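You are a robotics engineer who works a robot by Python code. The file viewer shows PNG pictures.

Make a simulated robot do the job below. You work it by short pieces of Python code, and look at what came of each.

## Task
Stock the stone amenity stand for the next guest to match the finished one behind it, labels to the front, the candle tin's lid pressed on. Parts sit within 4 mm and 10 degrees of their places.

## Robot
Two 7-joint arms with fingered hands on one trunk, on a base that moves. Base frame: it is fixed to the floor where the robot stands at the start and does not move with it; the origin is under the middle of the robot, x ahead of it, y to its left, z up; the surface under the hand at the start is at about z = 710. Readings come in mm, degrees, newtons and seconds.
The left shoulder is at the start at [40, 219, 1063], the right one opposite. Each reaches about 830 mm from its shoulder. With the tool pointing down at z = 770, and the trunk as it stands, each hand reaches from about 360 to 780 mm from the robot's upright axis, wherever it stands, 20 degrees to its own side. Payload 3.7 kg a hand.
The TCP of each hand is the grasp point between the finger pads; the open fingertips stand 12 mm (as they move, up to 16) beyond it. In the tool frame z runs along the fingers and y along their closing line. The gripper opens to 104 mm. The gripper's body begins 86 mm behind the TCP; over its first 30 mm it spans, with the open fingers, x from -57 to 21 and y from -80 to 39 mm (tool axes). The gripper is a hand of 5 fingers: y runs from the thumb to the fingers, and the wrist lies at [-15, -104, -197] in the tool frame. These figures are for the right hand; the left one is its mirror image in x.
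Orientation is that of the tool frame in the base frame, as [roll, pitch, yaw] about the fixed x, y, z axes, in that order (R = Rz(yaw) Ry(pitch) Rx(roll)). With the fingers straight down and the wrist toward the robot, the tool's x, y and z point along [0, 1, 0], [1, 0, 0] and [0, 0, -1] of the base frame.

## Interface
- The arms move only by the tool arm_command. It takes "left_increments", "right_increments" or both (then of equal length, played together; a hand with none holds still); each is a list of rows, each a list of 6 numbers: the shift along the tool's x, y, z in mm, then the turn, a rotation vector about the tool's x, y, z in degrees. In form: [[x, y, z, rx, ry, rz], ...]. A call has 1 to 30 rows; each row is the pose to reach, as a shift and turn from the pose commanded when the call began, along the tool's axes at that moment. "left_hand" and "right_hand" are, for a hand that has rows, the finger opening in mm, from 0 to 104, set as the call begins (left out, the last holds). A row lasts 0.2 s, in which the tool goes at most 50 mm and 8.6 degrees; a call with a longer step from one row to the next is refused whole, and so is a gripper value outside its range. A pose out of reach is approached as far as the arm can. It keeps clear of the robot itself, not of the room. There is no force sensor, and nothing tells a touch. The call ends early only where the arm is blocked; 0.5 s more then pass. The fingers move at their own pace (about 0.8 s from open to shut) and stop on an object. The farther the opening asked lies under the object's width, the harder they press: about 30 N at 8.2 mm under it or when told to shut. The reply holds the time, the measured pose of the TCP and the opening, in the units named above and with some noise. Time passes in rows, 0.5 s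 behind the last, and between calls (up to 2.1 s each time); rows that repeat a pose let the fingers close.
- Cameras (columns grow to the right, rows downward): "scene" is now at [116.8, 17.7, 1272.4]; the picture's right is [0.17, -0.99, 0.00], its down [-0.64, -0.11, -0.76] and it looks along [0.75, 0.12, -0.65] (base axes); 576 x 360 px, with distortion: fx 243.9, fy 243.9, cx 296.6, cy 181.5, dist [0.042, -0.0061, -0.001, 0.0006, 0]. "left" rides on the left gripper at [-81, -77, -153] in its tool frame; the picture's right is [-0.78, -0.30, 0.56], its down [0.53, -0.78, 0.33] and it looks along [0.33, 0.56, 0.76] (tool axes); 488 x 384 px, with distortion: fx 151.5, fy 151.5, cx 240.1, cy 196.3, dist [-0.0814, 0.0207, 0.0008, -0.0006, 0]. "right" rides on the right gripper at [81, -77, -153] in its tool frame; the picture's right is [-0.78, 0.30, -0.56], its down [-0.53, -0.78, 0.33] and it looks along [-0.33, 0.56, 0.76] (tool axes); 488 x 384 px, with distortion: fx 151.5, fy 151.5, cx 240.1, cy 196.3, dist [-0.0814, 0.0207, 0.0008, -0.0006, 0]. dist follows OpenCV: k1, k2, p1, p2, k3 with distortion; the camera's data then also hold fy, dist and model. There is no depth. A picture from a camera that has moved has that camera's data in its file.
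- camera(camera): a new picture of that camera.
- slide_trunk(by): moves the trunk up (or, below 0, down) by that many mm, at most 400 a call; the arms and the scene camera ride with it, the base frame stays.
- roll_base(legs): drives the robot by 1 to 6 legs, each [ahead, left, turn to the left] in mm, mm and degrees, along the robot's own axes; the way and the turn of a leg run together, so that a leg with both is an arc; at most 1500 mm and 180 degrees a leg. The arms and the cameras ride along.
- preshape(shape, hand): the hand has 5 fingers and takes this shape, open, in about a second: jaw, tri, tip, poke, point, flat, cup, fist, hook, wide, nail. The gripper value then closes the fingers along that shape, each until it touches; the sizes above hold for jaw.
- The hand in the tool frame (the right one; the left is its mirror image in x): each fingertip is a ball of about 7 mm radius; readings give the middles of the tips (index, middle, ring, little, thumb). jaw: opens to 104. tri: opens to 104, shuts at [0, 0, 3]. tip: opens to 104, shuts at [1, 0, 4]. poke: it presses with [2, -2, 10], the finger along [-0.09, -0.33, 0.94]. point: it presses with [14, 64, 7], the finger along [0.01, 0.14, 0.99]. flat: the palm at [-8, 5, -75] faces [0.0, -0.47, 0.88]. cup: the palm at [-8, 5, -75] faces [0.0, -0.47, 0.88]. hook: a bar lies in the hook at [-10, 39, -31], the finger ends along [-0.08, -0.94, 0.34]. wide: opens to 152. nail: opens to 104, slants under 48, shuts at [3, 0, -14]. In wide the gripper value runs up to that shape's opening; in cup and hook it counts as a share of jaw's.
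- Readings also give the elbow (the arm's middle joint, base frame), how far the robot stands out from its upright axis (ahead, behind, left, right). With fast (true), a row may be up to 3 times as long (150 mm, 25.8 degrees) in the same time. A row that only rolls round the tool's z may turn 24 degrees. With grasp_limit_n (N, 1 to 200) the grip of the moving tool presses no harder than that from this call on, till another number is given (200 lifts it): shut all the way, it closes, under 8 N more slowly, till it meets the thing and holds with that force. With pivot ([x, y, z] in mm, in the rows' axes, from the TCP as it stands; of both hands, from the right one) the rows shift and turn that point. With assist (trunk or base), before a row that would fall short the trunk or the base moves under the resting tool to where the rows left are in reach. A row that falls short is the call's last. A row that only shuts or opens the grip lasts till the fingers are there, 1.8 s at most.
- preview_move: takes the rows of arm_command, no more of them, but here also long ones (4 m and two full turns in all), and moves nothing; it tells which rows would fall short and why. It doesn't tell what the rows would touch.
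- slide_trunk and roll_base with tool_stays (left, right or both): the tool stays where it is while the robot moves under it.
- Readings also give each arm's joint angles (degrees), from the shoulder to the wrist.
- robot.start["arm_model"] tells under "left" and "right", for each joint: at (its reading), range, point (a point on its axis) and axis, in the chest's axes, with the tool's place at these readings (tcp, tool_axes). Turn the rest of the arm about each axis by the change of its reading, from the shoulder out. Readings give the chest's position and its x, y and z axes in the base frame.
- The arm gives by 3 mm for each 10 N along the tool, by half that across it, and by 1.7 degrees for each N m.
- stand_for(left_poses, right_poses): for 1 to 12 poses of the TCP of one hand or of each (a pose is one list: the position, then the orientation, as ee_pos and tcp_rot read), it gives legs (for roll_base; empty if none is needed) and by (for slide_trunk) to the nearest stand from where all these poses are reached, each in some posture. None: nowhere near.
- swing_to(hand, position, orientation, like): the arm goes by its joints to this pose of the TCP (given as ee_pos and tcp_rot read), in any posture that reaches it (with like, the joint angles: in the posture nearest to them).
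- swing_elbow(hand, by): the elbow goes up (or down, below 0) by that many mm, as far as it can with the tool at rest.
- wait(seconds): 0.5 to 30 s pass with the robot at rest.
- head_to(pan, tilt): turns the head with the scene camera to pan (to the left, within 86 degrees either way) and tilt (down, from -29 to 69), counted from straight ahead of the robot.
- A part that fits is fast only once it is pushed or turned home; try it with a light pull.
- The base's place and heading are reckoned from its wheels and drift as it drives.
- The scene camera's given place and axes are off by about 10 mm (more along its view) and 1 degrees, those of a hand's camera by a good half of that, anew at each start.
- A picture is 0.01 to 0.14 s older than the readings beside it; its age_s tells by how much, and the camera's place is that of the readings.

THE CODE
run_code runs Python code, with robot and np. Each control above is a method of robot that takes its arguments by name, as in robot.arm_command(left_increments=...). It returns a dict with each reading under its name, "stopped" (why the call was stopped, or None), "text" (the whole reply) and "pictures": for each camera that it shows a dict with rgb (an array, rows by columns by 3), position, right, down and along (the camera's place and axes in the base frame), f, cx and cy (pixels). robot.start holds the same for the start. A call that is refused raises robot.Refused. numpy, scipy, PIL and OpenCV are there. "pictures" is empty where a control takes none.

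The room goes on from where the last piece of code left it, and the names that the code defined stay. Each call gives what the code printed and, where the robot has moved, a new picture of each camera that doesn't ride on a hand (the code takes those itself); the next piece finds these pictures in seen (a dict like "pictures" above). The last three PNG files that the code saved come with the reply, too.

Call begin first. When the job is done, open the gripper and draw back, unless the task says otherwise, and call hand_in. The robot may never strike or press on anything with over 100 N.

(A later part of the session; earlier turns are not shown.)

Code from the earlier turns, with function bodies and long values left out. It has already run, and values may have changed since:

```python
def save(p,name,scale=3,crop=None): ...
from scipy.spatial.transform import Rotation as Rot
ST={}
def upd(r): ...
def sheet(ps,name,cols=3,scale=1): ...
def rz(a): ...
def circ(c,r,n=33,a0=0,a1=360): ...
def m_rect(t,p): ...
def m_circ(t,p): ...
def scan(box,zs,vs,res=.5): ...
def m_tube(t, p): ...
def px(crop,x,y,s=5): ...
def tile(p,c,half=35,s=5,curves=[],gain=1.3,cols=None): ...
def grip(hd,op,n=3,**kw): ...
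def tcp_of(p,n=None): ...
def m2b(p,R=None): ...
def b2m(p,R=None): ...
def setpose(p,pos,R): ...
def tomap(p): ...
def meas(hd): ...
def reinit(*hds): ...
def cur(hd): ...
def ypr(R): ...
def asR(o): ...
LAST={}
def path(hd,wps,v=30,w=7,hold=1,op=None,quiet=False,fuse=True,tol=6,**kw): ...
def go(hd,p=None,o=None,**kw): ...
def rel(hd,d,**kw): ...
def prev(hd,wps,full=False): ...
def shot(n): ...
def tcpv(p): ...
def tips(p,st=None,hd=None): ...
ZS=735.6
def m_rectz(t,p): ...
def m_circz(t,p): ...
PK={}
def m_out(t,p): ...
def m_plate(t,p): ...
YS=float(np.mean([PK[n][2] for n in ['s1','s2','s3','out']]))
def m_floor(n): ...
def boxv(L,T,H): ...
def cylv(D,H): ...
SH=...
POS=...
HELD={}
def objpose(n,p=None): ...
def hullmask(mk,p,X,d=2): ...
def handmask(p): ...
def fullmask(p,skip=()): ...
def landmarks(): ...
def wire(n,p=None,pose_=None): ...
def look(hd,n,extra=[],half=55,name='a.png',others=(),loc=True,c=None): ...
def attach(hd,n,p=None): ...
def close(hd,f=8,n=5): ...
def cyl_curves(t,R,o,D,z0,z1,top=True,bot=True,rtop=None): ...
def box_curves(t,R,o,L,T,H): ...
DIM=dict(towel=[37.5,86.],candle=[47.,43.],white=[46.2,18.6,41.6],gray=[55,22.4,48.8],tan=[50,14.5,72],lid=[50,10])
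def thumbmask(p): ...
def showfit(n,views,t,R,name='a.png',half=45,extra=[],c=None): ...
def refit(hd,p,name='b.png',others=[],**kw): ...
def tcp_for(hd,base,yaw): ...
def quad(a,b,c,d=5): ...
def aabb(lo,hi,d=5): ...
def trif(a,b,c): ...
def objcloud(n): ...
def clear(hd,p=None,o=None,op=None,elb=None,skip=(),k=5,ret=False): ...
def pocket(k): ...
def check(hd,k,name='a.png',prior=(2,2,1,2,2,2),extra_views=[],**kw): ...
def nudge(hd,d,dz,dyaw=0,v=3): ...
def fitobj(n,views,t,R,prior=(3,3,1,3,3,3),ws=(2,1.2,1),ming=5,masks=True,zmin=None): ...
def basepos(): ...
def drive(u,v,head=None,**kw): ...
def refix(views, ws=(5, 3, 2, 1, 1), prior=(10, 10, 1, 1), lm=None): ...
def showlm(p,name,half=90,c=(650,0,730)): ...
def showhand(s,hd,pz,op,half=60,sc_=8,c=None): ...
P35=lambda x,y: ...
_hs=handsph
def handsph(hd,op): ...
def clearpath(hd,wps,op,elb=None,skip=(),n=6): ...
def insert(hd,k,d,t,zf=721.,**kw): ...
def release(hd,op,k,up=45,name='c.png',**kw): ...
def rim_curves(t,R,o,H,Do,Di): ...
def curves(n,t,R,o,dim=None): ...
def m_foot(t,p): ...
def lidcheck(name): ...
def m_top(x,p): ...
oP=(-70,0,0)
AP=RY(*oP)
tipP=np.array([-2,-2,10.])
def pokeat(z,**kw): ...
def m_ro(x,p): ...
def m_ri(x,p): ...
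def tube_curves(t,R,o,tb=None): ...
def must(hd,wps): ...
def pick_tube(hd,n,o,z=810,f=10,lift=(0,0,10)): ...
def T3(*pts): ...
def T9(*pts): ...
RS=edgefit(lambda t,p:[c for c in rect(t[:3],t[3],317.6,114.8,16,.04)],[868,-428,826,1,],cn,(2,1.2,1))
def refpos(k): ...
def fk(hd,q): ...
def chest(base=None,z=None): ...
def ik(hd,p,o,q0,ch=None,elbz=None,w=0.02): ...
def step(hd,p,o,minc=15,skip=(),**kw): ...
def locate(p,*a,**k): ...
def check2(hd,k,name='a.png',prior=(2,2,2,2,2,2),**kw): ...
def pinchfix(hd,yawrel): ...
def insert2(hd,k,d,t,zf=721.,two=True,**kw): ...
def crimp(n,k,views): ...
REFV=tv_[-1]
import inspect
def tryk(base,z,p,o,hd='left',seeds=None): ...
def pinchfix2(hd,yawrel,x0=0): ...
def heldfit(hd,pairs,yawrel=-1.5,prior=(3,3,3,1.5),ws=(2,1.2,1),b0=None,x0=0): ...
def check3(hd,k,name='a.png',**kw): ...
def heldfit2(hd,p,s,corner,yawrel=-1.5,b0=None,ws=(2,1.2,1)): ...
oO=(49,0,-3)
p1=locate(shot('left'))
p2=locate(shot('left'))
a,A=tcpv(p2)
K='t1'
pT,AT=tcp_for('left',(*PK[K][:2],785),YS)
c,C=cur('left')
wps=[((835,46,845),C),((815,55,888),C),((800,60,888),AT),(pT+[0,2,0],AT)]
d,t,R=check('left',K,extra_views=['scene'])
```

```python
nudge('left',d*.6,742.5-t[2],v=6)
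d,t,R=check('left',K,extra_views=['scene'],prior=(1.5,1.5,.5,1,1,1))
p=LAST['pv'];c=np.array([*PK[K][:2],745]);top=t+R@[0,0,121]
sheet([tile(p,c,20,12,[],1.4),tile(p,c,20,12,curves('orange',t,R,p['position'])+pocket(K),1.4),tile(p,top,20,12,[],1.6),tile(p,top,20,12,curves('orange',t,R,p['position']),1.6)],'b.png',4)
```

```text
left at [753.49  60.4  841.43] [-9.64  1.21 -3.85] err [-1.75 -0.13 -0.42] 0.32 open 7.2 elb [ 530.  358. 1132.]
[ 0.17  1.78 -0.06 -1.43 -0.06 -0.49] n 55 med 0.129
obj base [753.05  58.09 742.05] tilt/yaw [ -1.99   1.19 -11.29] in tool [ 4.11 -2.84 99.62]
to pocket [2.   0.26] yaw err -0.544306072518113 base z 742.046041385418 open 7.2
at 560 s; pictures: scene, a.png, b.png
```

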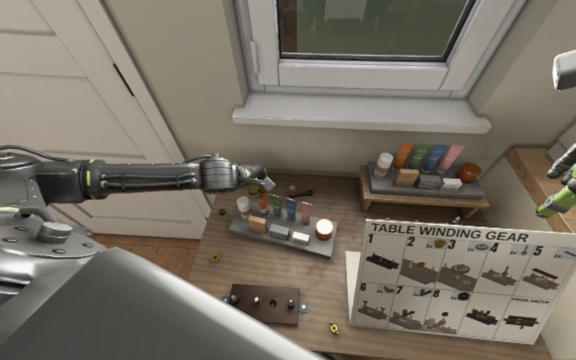

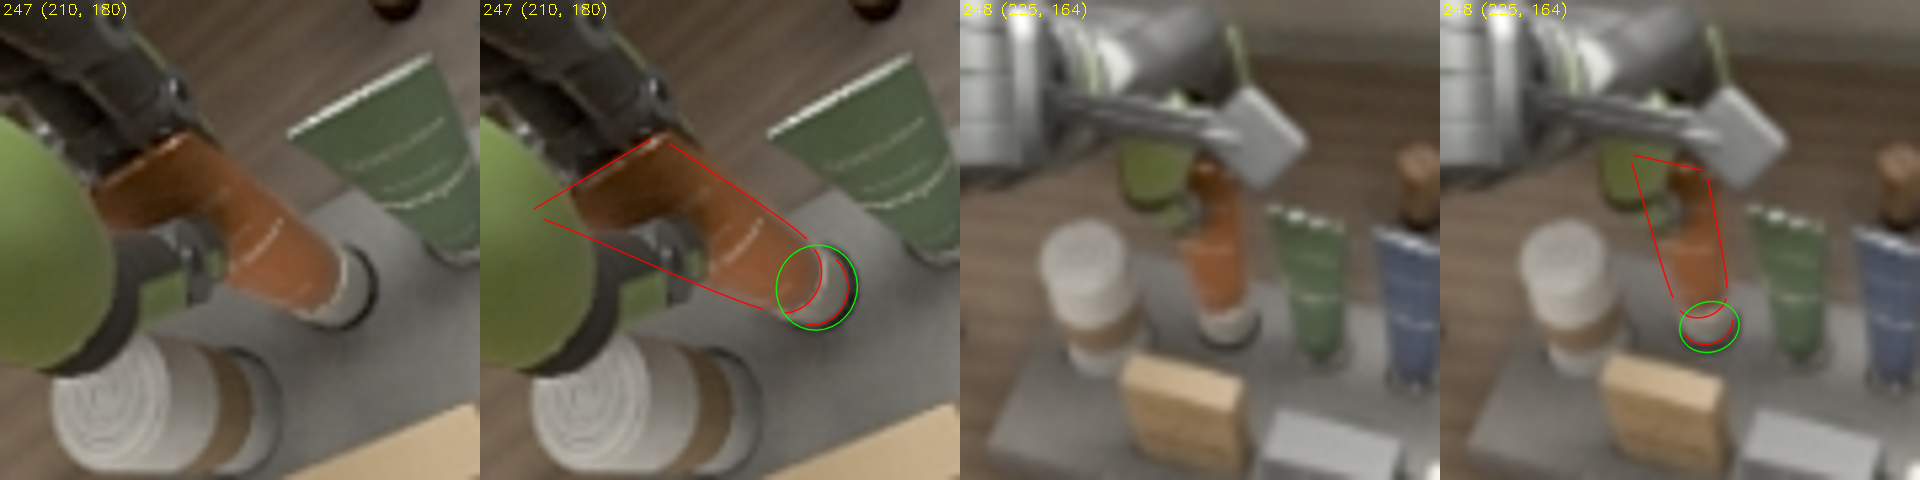

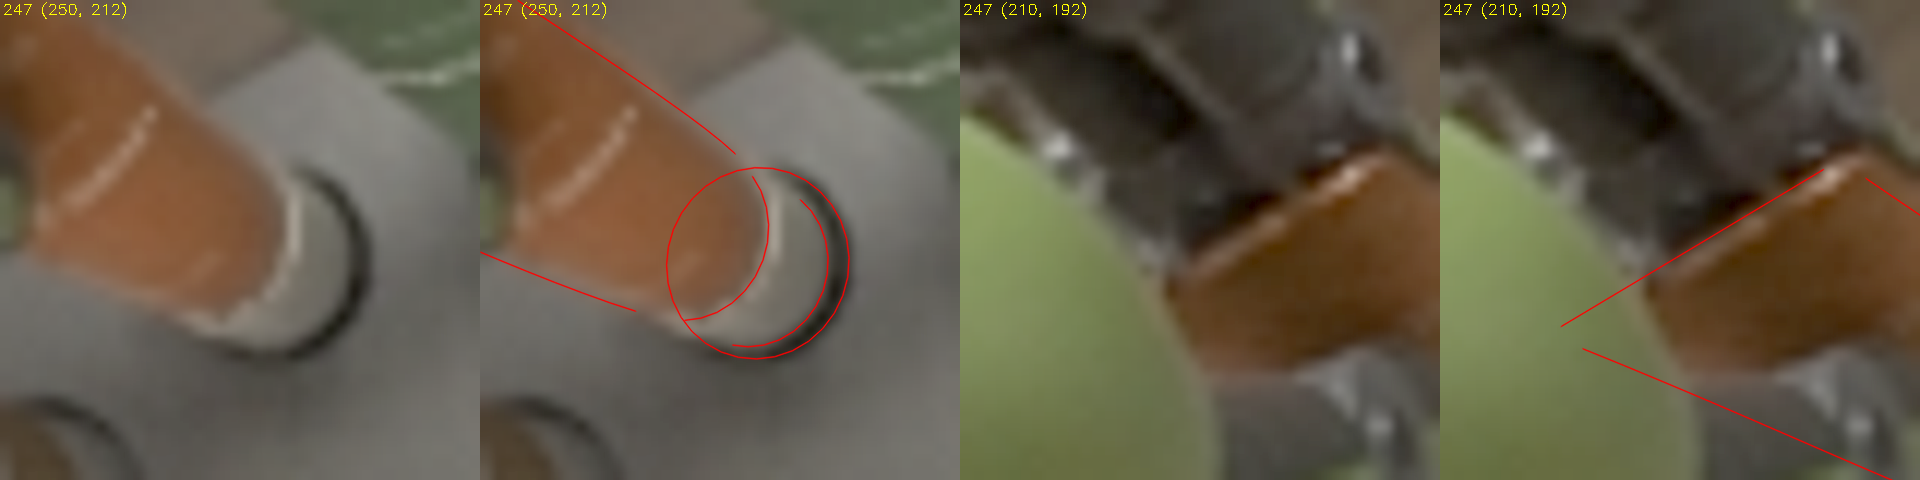

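```python
ims=[]
for dd,dz in (((1.2,0.3),-4),((0,0),-4.5)):
    nudge('left',dd,dz)
    p=locate(shot('left'));t,R=objpose('orange',p);print(t,PK[K][:2]-t[:2],ST['left_opening'])
    ims+=[tile(p,c,20,12,[],1.4),tile(p,c,20,12,curves('orange',t,R,p['position'])+pocket(K),1.4)]
    if np.linalg.norm(PK[K][:2]-t[:2])>1.6: break
sheet(ims,'a.png',4)
```

```text
left at [755.85  61.53 839.17] [-9.63  1.24 -3.86] err [-0.59  0.7   1.32] 0.32 open 7.2 elb [ 530.  356. 1126.]
[754.85  58.31 738.98] [0.21 0.04] 7.2
left at [755.8   61.59 832.94] [-9.7   1.25 -3.89] err [-0.63  0.76 -0.42] 0.32 open 7.2 elb [ 530.  356. 1127.]
[754.95  59.27 733.68] [ 0.11 -0.92] 7.2
at 562 s; pictures: scene, a.png
```

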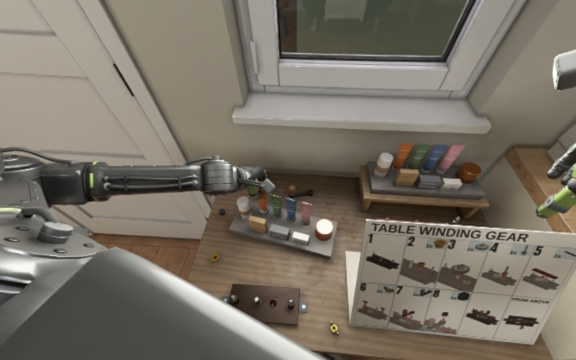

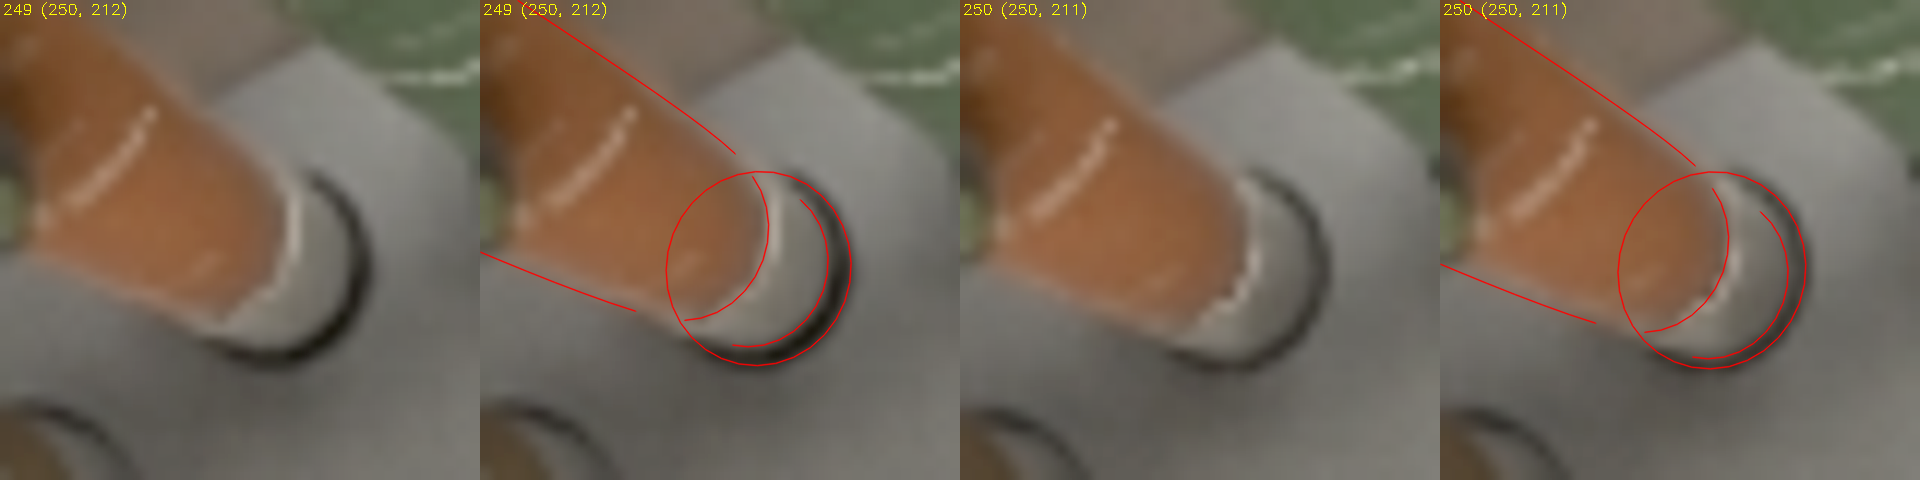

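```python
ims=[]
for k in (0,1):
    nudge('left',(0,-0.4),-6 if k==0 else 721.8-t[2])
    p=locate(shot('left'));t,R=objpose('orange',p);print(t,PK[K][:2]-t[:2],ST['left_opening'])
    ims+=[tile(p,c,20,12,[],1.4),tile(p,c,20,12,curves('orange',t,R,p['position'])+pocket(K),1.4)]
    if LAST['e'][2]>3: print('caught?');break
sheet(ims,'a.png',4)
showfit('orange',[p,shot('scene')],t,R,'b.png',extra=pocket(K))
```

```text
left at [756.96  61.02 826.38] [-9.69  1.21 -3.83] err [ 0.52  0.59 -0.97] 0.29 open 7.2 elb [ 526.  354. 1122.]
[755.94  57.75 727.03] [-0.89  0.6 ] 7.2
left at [755.38  61.05 821.79] [-9.62  1.22 -3.91] err [-1.06  1.01 -0.33] 0.38 open 7.2 elb [ 533.  354. 1121.]
[754.76  58.13 722.18] [0.3  0.22] 7.2
at 564 s; pictures: scene, a.png, b.png
```

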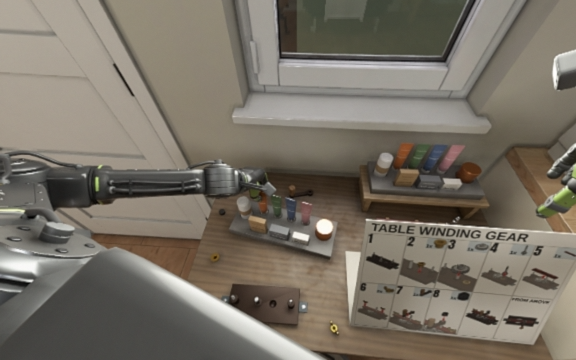

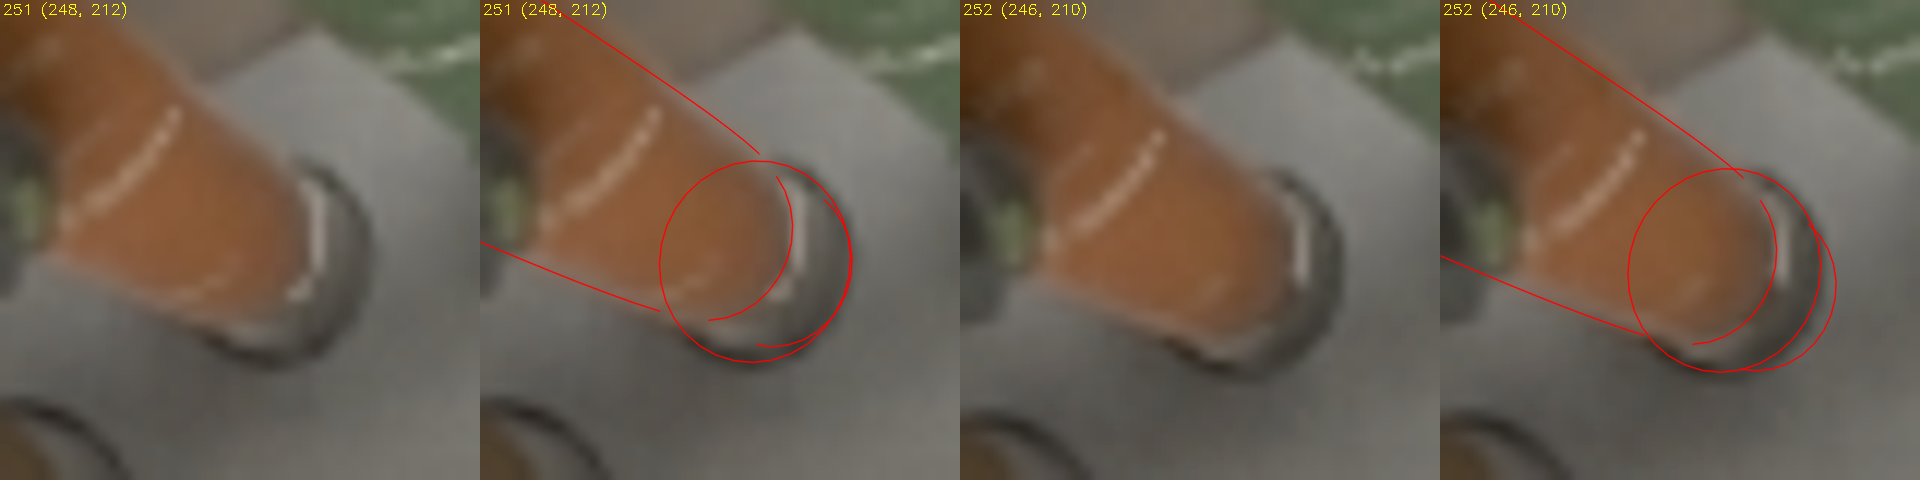

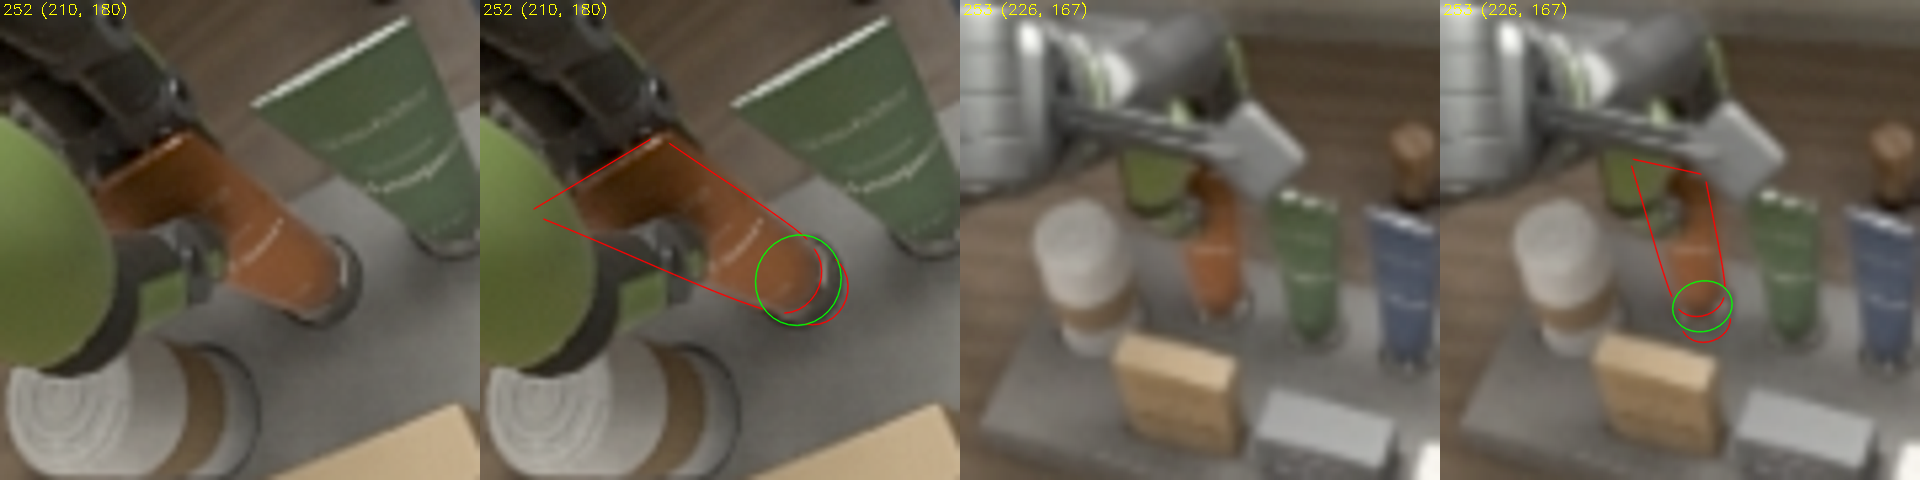

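```python
nudge('left',(0,-.4),-1)
grip('left',12,2)
grip('left',24,3);HELD.pop('left')
POS['orange']=(np.array([*PK[K][:2],721]),rz(YS))
p1=locate(shot('left'))
rel('left',(0,2,45),v=8,fuse=False);p2=locate(shot('left'))
go('left',(738,85,895),(-10,0,0),v=12,hold=2);p3=locate(shot('left'))
VW=[p2,p3]
for n_,k_ in (('orange','t1'),('green','t2'),('blue','t3'),('pink','t4')): crimp(n_,k_,[p2,p3])
c=np.array([748,20,810]);sheet([tile(v,c,65,4.3,[],1.4) for v in (p1,p2,p3)],'a.png',3)
save(p3,'b.png',2.5)
```

```text
left at [755.2   60.24 820.9 ] [-9.69  1.19 -3.96] err [-1.24  0.61 -0.22] 0.4 open 7.1 elb [ 530.  352. 1120.]
left at [756.21  62.07 866.1 ] [-9.67  1.27 -3.83] err [-0.23  0.44 -0.02] 0.27 open 25.6 elb [ 528.  361. 1142.]
left at [739.07  84.95 894.07] [-10.05   0.13  -0.25] err [ 1.07 -0.05 -0.93] 0.29 open 25.6 elb [ 520.  378. 1170.]
orange off [0.52 0.1 ] z 719.6 yaw err -3.1
green off [ 2.18 -0.1 ] z 714.8 yaw err -0.4
blue off [ 2.58 -0.98] z 714.2 yaw err -5.2
pink off [ 1.6  -2.19] z 714.8 yaw err 1.7
at 570 s; pictures: scene, a.png, b.png
```

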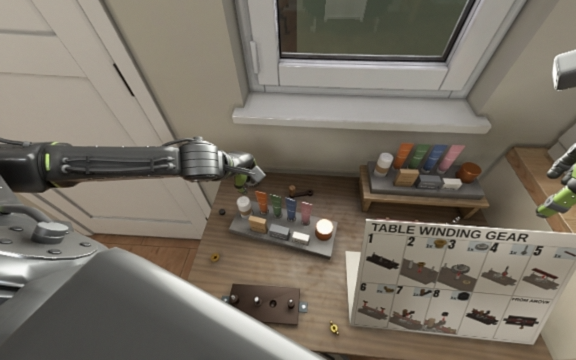

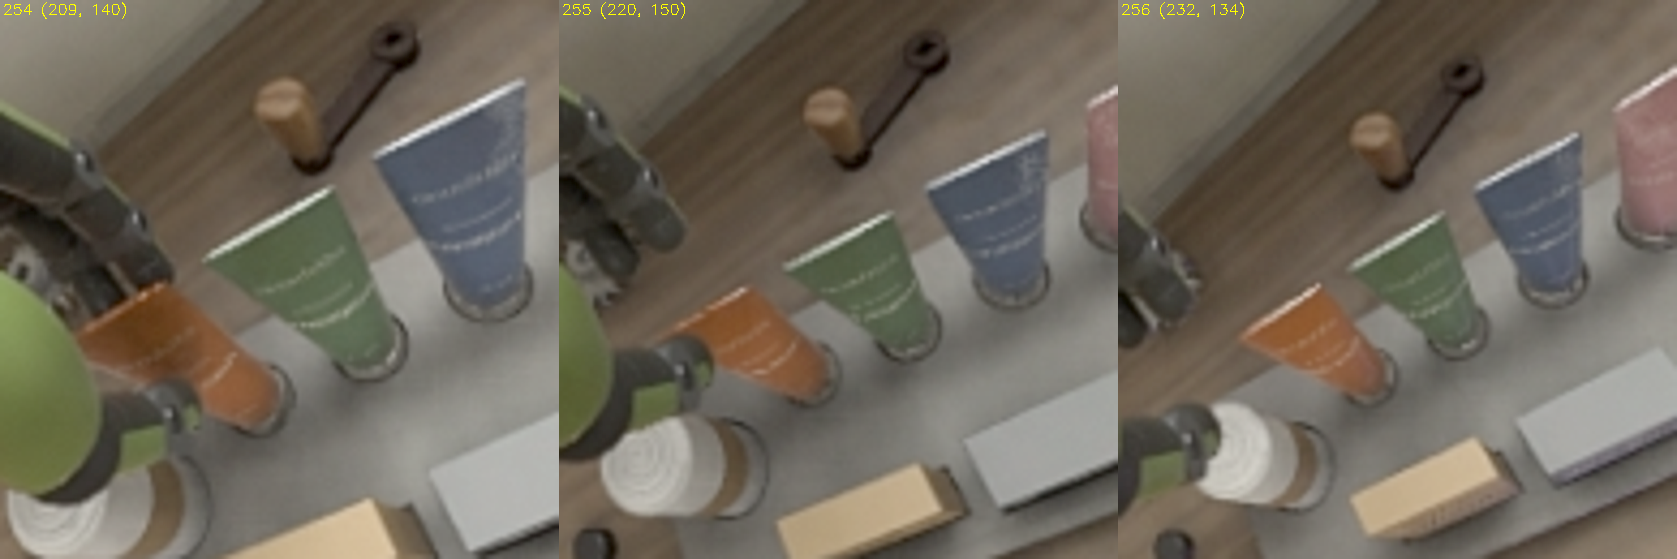

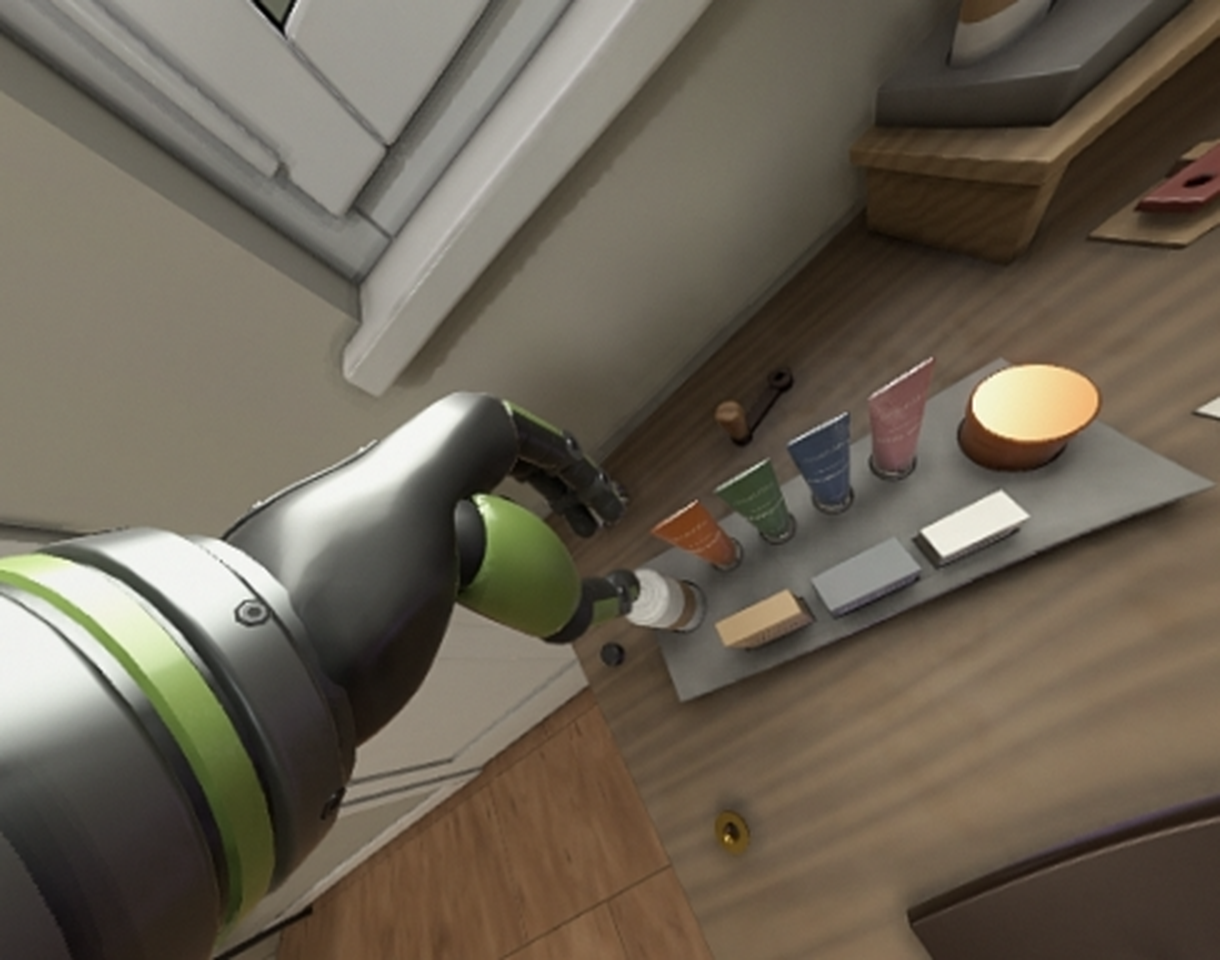

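```python
for n_,k_,y_ in (('orange','t1',YS-3),('green','t2',YS-1),('blue','t3',YS-4.8),('pink','t4',YS+1.5)): POS[n_]=(np.array([*PK[k_][:2],721.]),rz(y_))
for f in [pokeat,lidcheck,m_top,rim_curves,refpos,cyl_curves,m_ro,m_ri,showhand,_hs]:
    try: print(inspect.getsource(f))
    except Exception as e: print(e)
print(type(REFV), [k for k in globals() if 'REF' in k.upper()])
v=REFV if isinstance(REFV,dict) else REFV[0]
print(v['id'],v['name'],v['position'])
upd(robot.wait(seconds=.5))
save(v,'a.png',3)
```

```text
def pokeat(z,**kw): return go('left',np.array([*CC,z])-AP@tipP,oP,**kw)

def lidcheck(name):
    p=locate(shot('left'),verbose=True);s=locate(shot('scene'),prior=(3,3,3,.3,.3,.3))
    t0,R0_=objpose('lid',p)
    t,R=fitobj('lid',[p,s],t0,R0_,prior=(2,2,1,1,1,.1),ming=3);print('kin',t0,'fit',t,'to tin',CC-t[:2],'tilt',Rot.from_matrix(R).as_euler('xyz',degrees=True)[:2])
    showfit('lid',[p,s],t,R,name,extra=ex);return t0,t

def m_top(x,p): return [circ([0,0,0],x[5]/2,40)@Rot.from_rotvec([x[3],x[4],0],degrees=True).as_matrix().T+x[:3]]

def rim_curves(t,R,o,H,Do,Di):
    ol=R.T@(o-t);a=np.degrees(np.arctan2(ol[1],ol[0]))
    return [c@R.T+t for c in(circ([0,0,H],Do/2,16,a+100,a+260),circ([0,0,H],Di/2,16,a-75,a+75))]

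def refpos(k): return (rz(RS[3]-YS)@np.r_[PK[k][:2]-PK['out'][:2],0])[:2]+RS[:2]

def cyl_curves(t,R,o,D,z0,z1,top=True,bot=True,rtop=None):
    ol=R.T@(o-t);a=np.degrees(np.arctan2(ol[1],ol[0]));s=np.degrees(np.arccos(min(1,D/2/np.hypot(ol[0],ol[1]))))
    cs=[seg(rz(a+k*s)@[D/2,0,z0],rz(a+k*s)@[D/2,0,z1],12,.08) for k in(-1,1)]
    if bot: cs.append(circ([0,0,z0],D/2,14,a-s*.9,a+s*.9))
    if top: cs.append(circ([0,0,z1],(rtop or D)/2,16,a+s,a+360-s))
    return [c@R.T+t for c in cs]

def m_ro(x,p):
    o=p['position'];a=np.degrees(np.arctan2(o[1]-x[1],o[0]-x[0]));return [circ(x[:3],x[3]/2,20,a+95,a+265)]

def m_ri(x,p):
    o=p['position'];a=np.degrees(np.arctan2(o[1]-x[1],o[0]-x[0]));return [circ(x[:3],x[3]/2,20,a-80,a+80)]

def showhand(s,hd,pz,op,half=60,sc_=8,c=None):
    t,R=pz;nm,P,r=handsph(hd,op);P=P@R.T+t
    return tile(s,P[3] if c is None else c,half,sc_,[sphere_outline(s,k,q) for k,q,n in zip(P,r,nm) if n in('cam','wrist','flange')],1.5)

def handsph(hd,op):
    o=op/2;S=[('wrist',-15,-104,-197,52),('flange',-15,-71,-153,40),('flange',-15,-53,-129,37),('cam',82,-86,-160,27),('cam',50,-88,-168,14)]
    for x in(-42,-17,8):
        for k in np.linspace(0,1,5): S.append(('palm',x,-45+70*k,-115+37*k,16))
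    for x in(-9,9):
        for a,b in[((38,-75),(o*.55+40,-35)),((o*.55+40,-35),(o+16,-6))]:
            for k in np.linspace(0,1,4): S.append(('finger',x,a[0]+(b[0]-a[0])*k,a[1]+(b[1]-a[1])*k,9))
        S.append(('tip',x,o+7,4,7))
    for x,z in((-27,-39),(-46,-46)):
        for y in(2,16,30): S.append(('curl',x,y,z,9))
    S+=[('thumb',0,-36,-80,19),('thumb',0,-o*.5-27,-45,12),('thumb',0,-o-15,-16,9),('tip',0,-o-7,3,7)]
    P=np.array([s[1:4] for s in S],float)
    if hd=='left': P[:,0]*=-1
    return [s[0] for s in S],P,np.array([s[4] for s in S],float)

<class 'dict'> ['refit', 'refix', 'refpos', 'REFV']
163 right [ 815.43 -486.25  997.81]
at 571 s; pictures: scene, a.png
```

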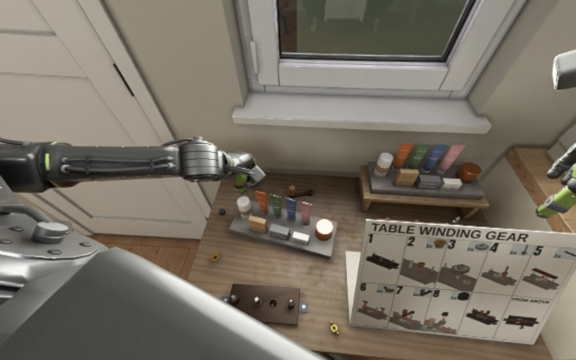

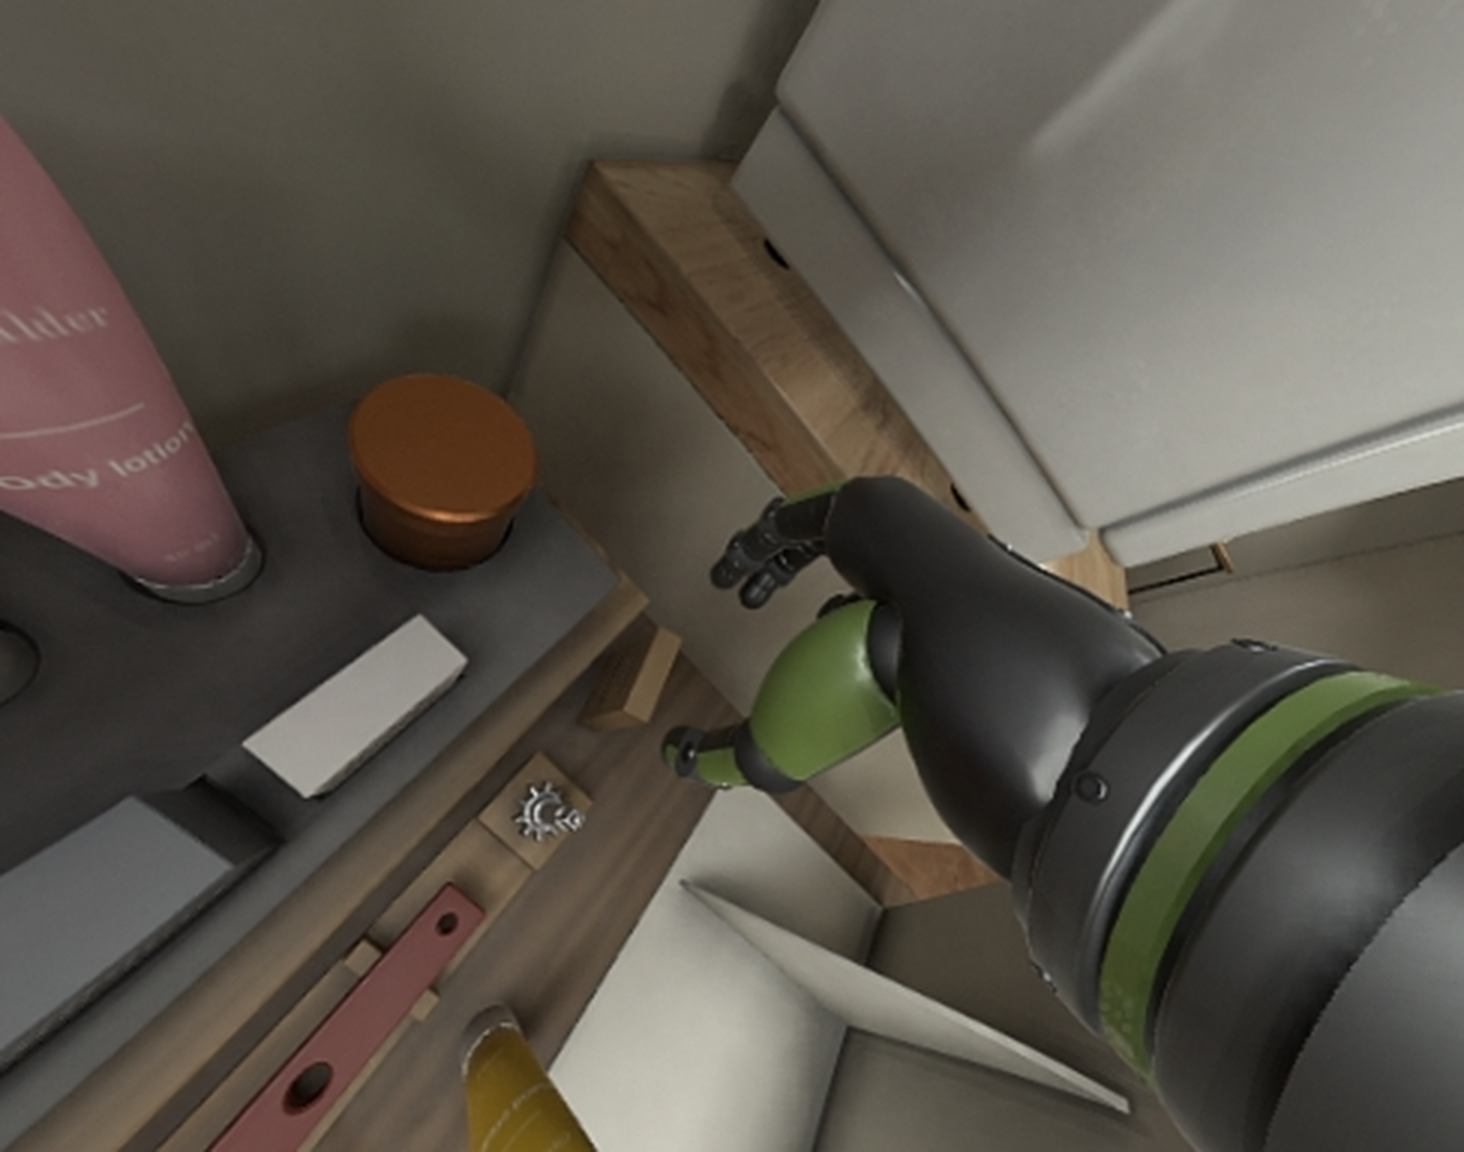

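```python
print(PK['candle'],RS,refpos('candle'),DIM['lid'],np.ptp(SH['candle'],axis=0),np.ptp(SH['lid'],axis=0))
v=REFV;v['mask']=np.full(v['rgb'].shape[:2],255,np.uint8)
c0=np.r_[refpos('candle'),RS[2]]
Dp=PK['candle'][3] if len(PK['candle'])>3 else PK['candle'][2]
print(Dp)
cs=[circ(c0,Dp/2,40),circ(c0+[0,0,40.8],24.44,40),circ(c0+[0,0,29.5],24.44,40)]
upd(robot.wait(seconds=.5))
sheet([tile(v,c0+[0,0,25],45,10,[],2.2),tile(v,c0+[0,0,25],45,10,cs,2.2)],'a.png',2)
```

```text
[ 696.23 -133.69   50.82] [ 868.84 -428.51  825.44    0.97] [ 879.35 -552.17] [np.float64(48.88034845622585), np.float64(11.283658569927196)] [48. 48. 53.] [50. 50. 11.]
50.81534196162506
at 571 s; pictures: scene, a.png
```

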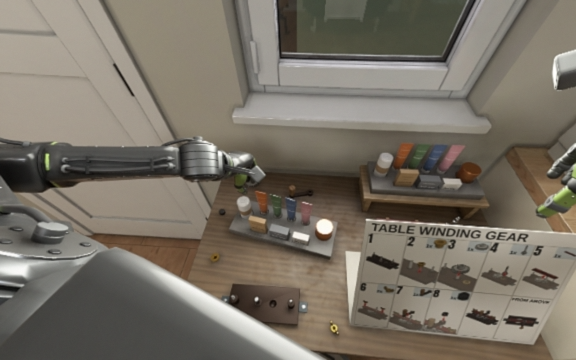

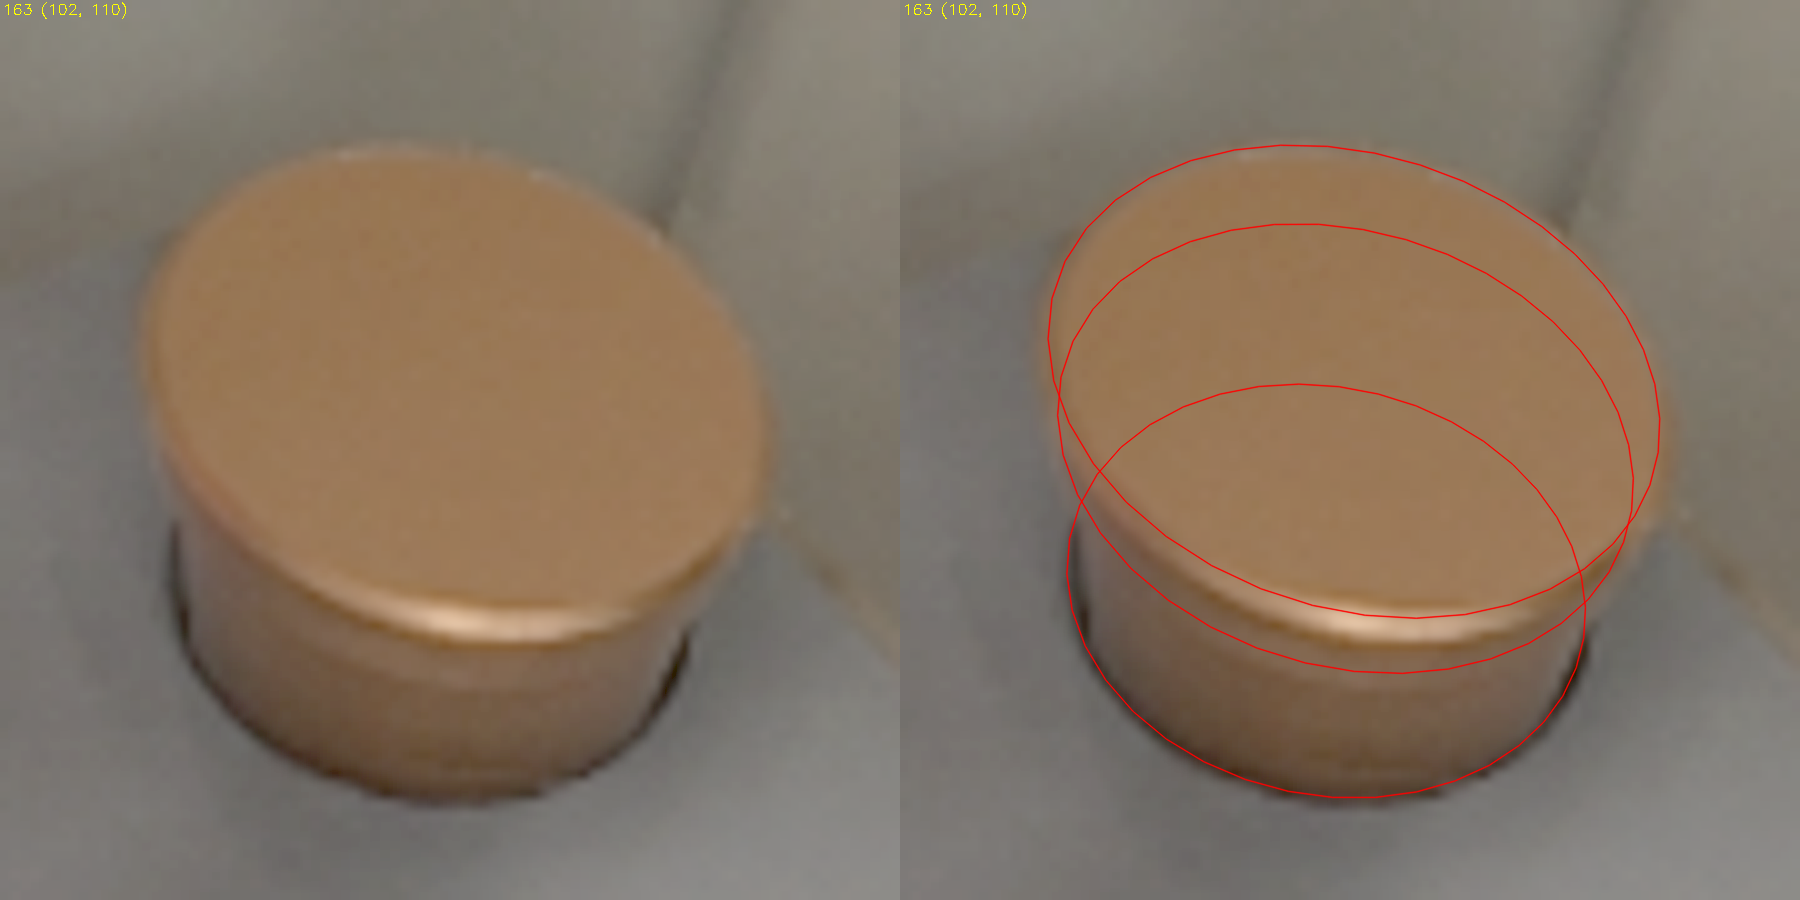

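```python
CC=np.array([696.6,-133.7])
q0=np.array(ST['left_joint angles'])
for yaw in (-50,-60,-70,-80,-90):
  for side in (0,8):
    p_=(*CC,775);q,e,el=ik('left',np.array(p_),(yaw,0,side),q0);print(yaw,side,round(e,1),q.round(),end=' ');clear('left',p_,(yaw,0,side),62,el,skip=('candle','lid','stand'),k=4)
print(oP,tipP,AP)
```

```text
-50 0 0.0 [ 39.  42. -76. 104.  24. -48.  43.] clear [(5, 'pink', 'curl'), (9, 'white', 'tip'), (42, 'blue', 'palm'), (54, 'table', 'tip')]
-50 8 0.0 [ 39.  39. -78. 106.  15. -56.  46.] clear [(8, 'pink', 'curl'), (9, 'white', 'tip'), (49, 'sign', 'cam'), (52, 'table', 'tip')]
-60 0 0.0 [ 43.  43. -79. 102.  33. -42.  30.] clear [(7, 'white', 'tip'), (13, 'pink', 'curl'), (42, 'blue', 'palm'), (54, 'table', 'tip')]
-60 8 0.0 [ 41.  41. -80. 105.  21. -49.  35.] clear [(7, 'white', 'tip'), (14, 'pink', 'curl'), (52, 'table', 'tip'), (54, 'blue', 'palm')]
-70 0 0.0 [ 46.  44. -81.  99.  46. -37.  13.] clear [(9, 'white', 'tip'), (18, 'pink', 'palm'), (41, 'blue', 'palm'), (53, 'gray', 'thumb')]
-70 8 0.0 [ 45.  43. -83. 103.  30. -41.  23.] clear [(9, 'white', 'tip'), (21, 'pink', 'curl'), (52, 'table', 'tip'), (53, 'blue', 'palm')]
-80 0 0.0 [ 43.  43. -76.  96.  61. -38. -10.] clear [(14, 'white', 'tip'), (20, 'pink', 'thumb'), (39, 'blue', 'flange'), (51, 'gray', 'thumb')]
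-80 8 0.0 [ 49.  44. -87. 100.  42. -35.   7.] clear [(14, 'white', 'tip'), (25, 'pink', 'tip'), (49, 'blue', 'flange'), (52, 'gray', 'thumb')]
-90 0 0.0 [ 39.  40. -66.  92.  71. -46. -32.] clear [(14, 'pink', 'thumb'), (20, 'white', 'tip'), (36, 'blue', 'flange'), (52, 'gray', 'thumb')]
-90 8 0.1 [ 47.  44. -82.  97.  59. -35. -18.] clear [(18, 'pink', 'thumb'), (20, 'white', 'tip'), (44, 'blue', 'flange'), (51, 'gray', 'thumb')]
(-70, 0, 0) [-2. -2. 10.] [[ 0.94  0.34  0.  ]
 [ 0.34 -0.94  0.  ]
 [ 0.    0.   -1.  ]]
at 571 s; pictures: none, as the robot has not moved
```

```python
oL=(-82,0,3)
c,C=cur('left')
w1=[((700,10,900),(-15,0,0))];w2=[((690,-70,900),(-50,0,0))];w3=[((694,-138,885),oL)];w4=[((*CC,812),oL)]
clearpath('left',[(c,C)]+w1+w2+w3+w4+[((*CC,775),oL)],62,skip=('candle','lid','stand'));must('left',w1+w2+w3+w4+[((*CC,775),oL)])
LV0=[]
path('left',w1,v=15,op=62,hold=2);LV0.append(locate(shot('left')))
for w_ in (w2,w3,w4):
    path('left',w_,v=12,w=5,hold=2);LV0.append(locate(shot('left')));clear('left',skip=('candle','lid','stand'),k=3)
c0=np.array([*CC,ZS])
cs=[circ(np.r_[PK['candle'][:2],ZS],Dp/2,40),circ(c0+[0,0,40.8],24.44,40)]
sheet([tile(v,c0+[0,0,25],30,8,[],1.5) for v in LV0]+[tile(v,c0+[0,0,25],30,8,cs,1.5) for v in LV0],'a.png',4)
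save(LV0[-1],'b.png',2.5)
```

```text
[(15, 'white', 'tip', (696, -133, 775)), (23, 'pink', 'thumb', (696, -133, 775)), (42, 'blue', 'flange', (696, -133, 775)), (44, 'orange', 'tip', (738, 84, 894)), (45, 'green', 'tip', (722, 54, 896))]
every row is in reach
left at [698.28  12.   900.04] [-14.94  -0.29   0.19] err [-1.72  2.    0.04] 0.35 open 59.9 elb [ 547.  340. 1118.]
left at [689.51 -68.97 899.61] [-50.15  -0.17   0.04] err [-0.49  1.03 -0.39] 0.23 open 59.9 elb [ 575.  308. 1110.]
clear [(47, 'pink', 'tip'), (64, 'blue', 'tip'), (95, 'green', 'tip')]
left at [ 692.51 -137.02  885.28] [-82.16  -0.11   3.06] err [-1.49  0.98  0.28] 0.2 open 59.9 elb [ 615.  256. 1107.]
clear [(49, 'pink', 'tip'), (63, 'sign', 'palm'), (73, 'blue', 'tip')]
left at [ 697.62 -134.03  812.31] [-82.09  -0.06   2.94] err [ 1.02 -0.33  0.31] 0.12 open 59.9 elb [ 606.  246. 1077.]
clear [(26, 'pink', 'tip'), (44, 'white', 'tip'), (51, 'blue', 'thumb')]
at 579 s; pictures: scene, a.png, b.png
```

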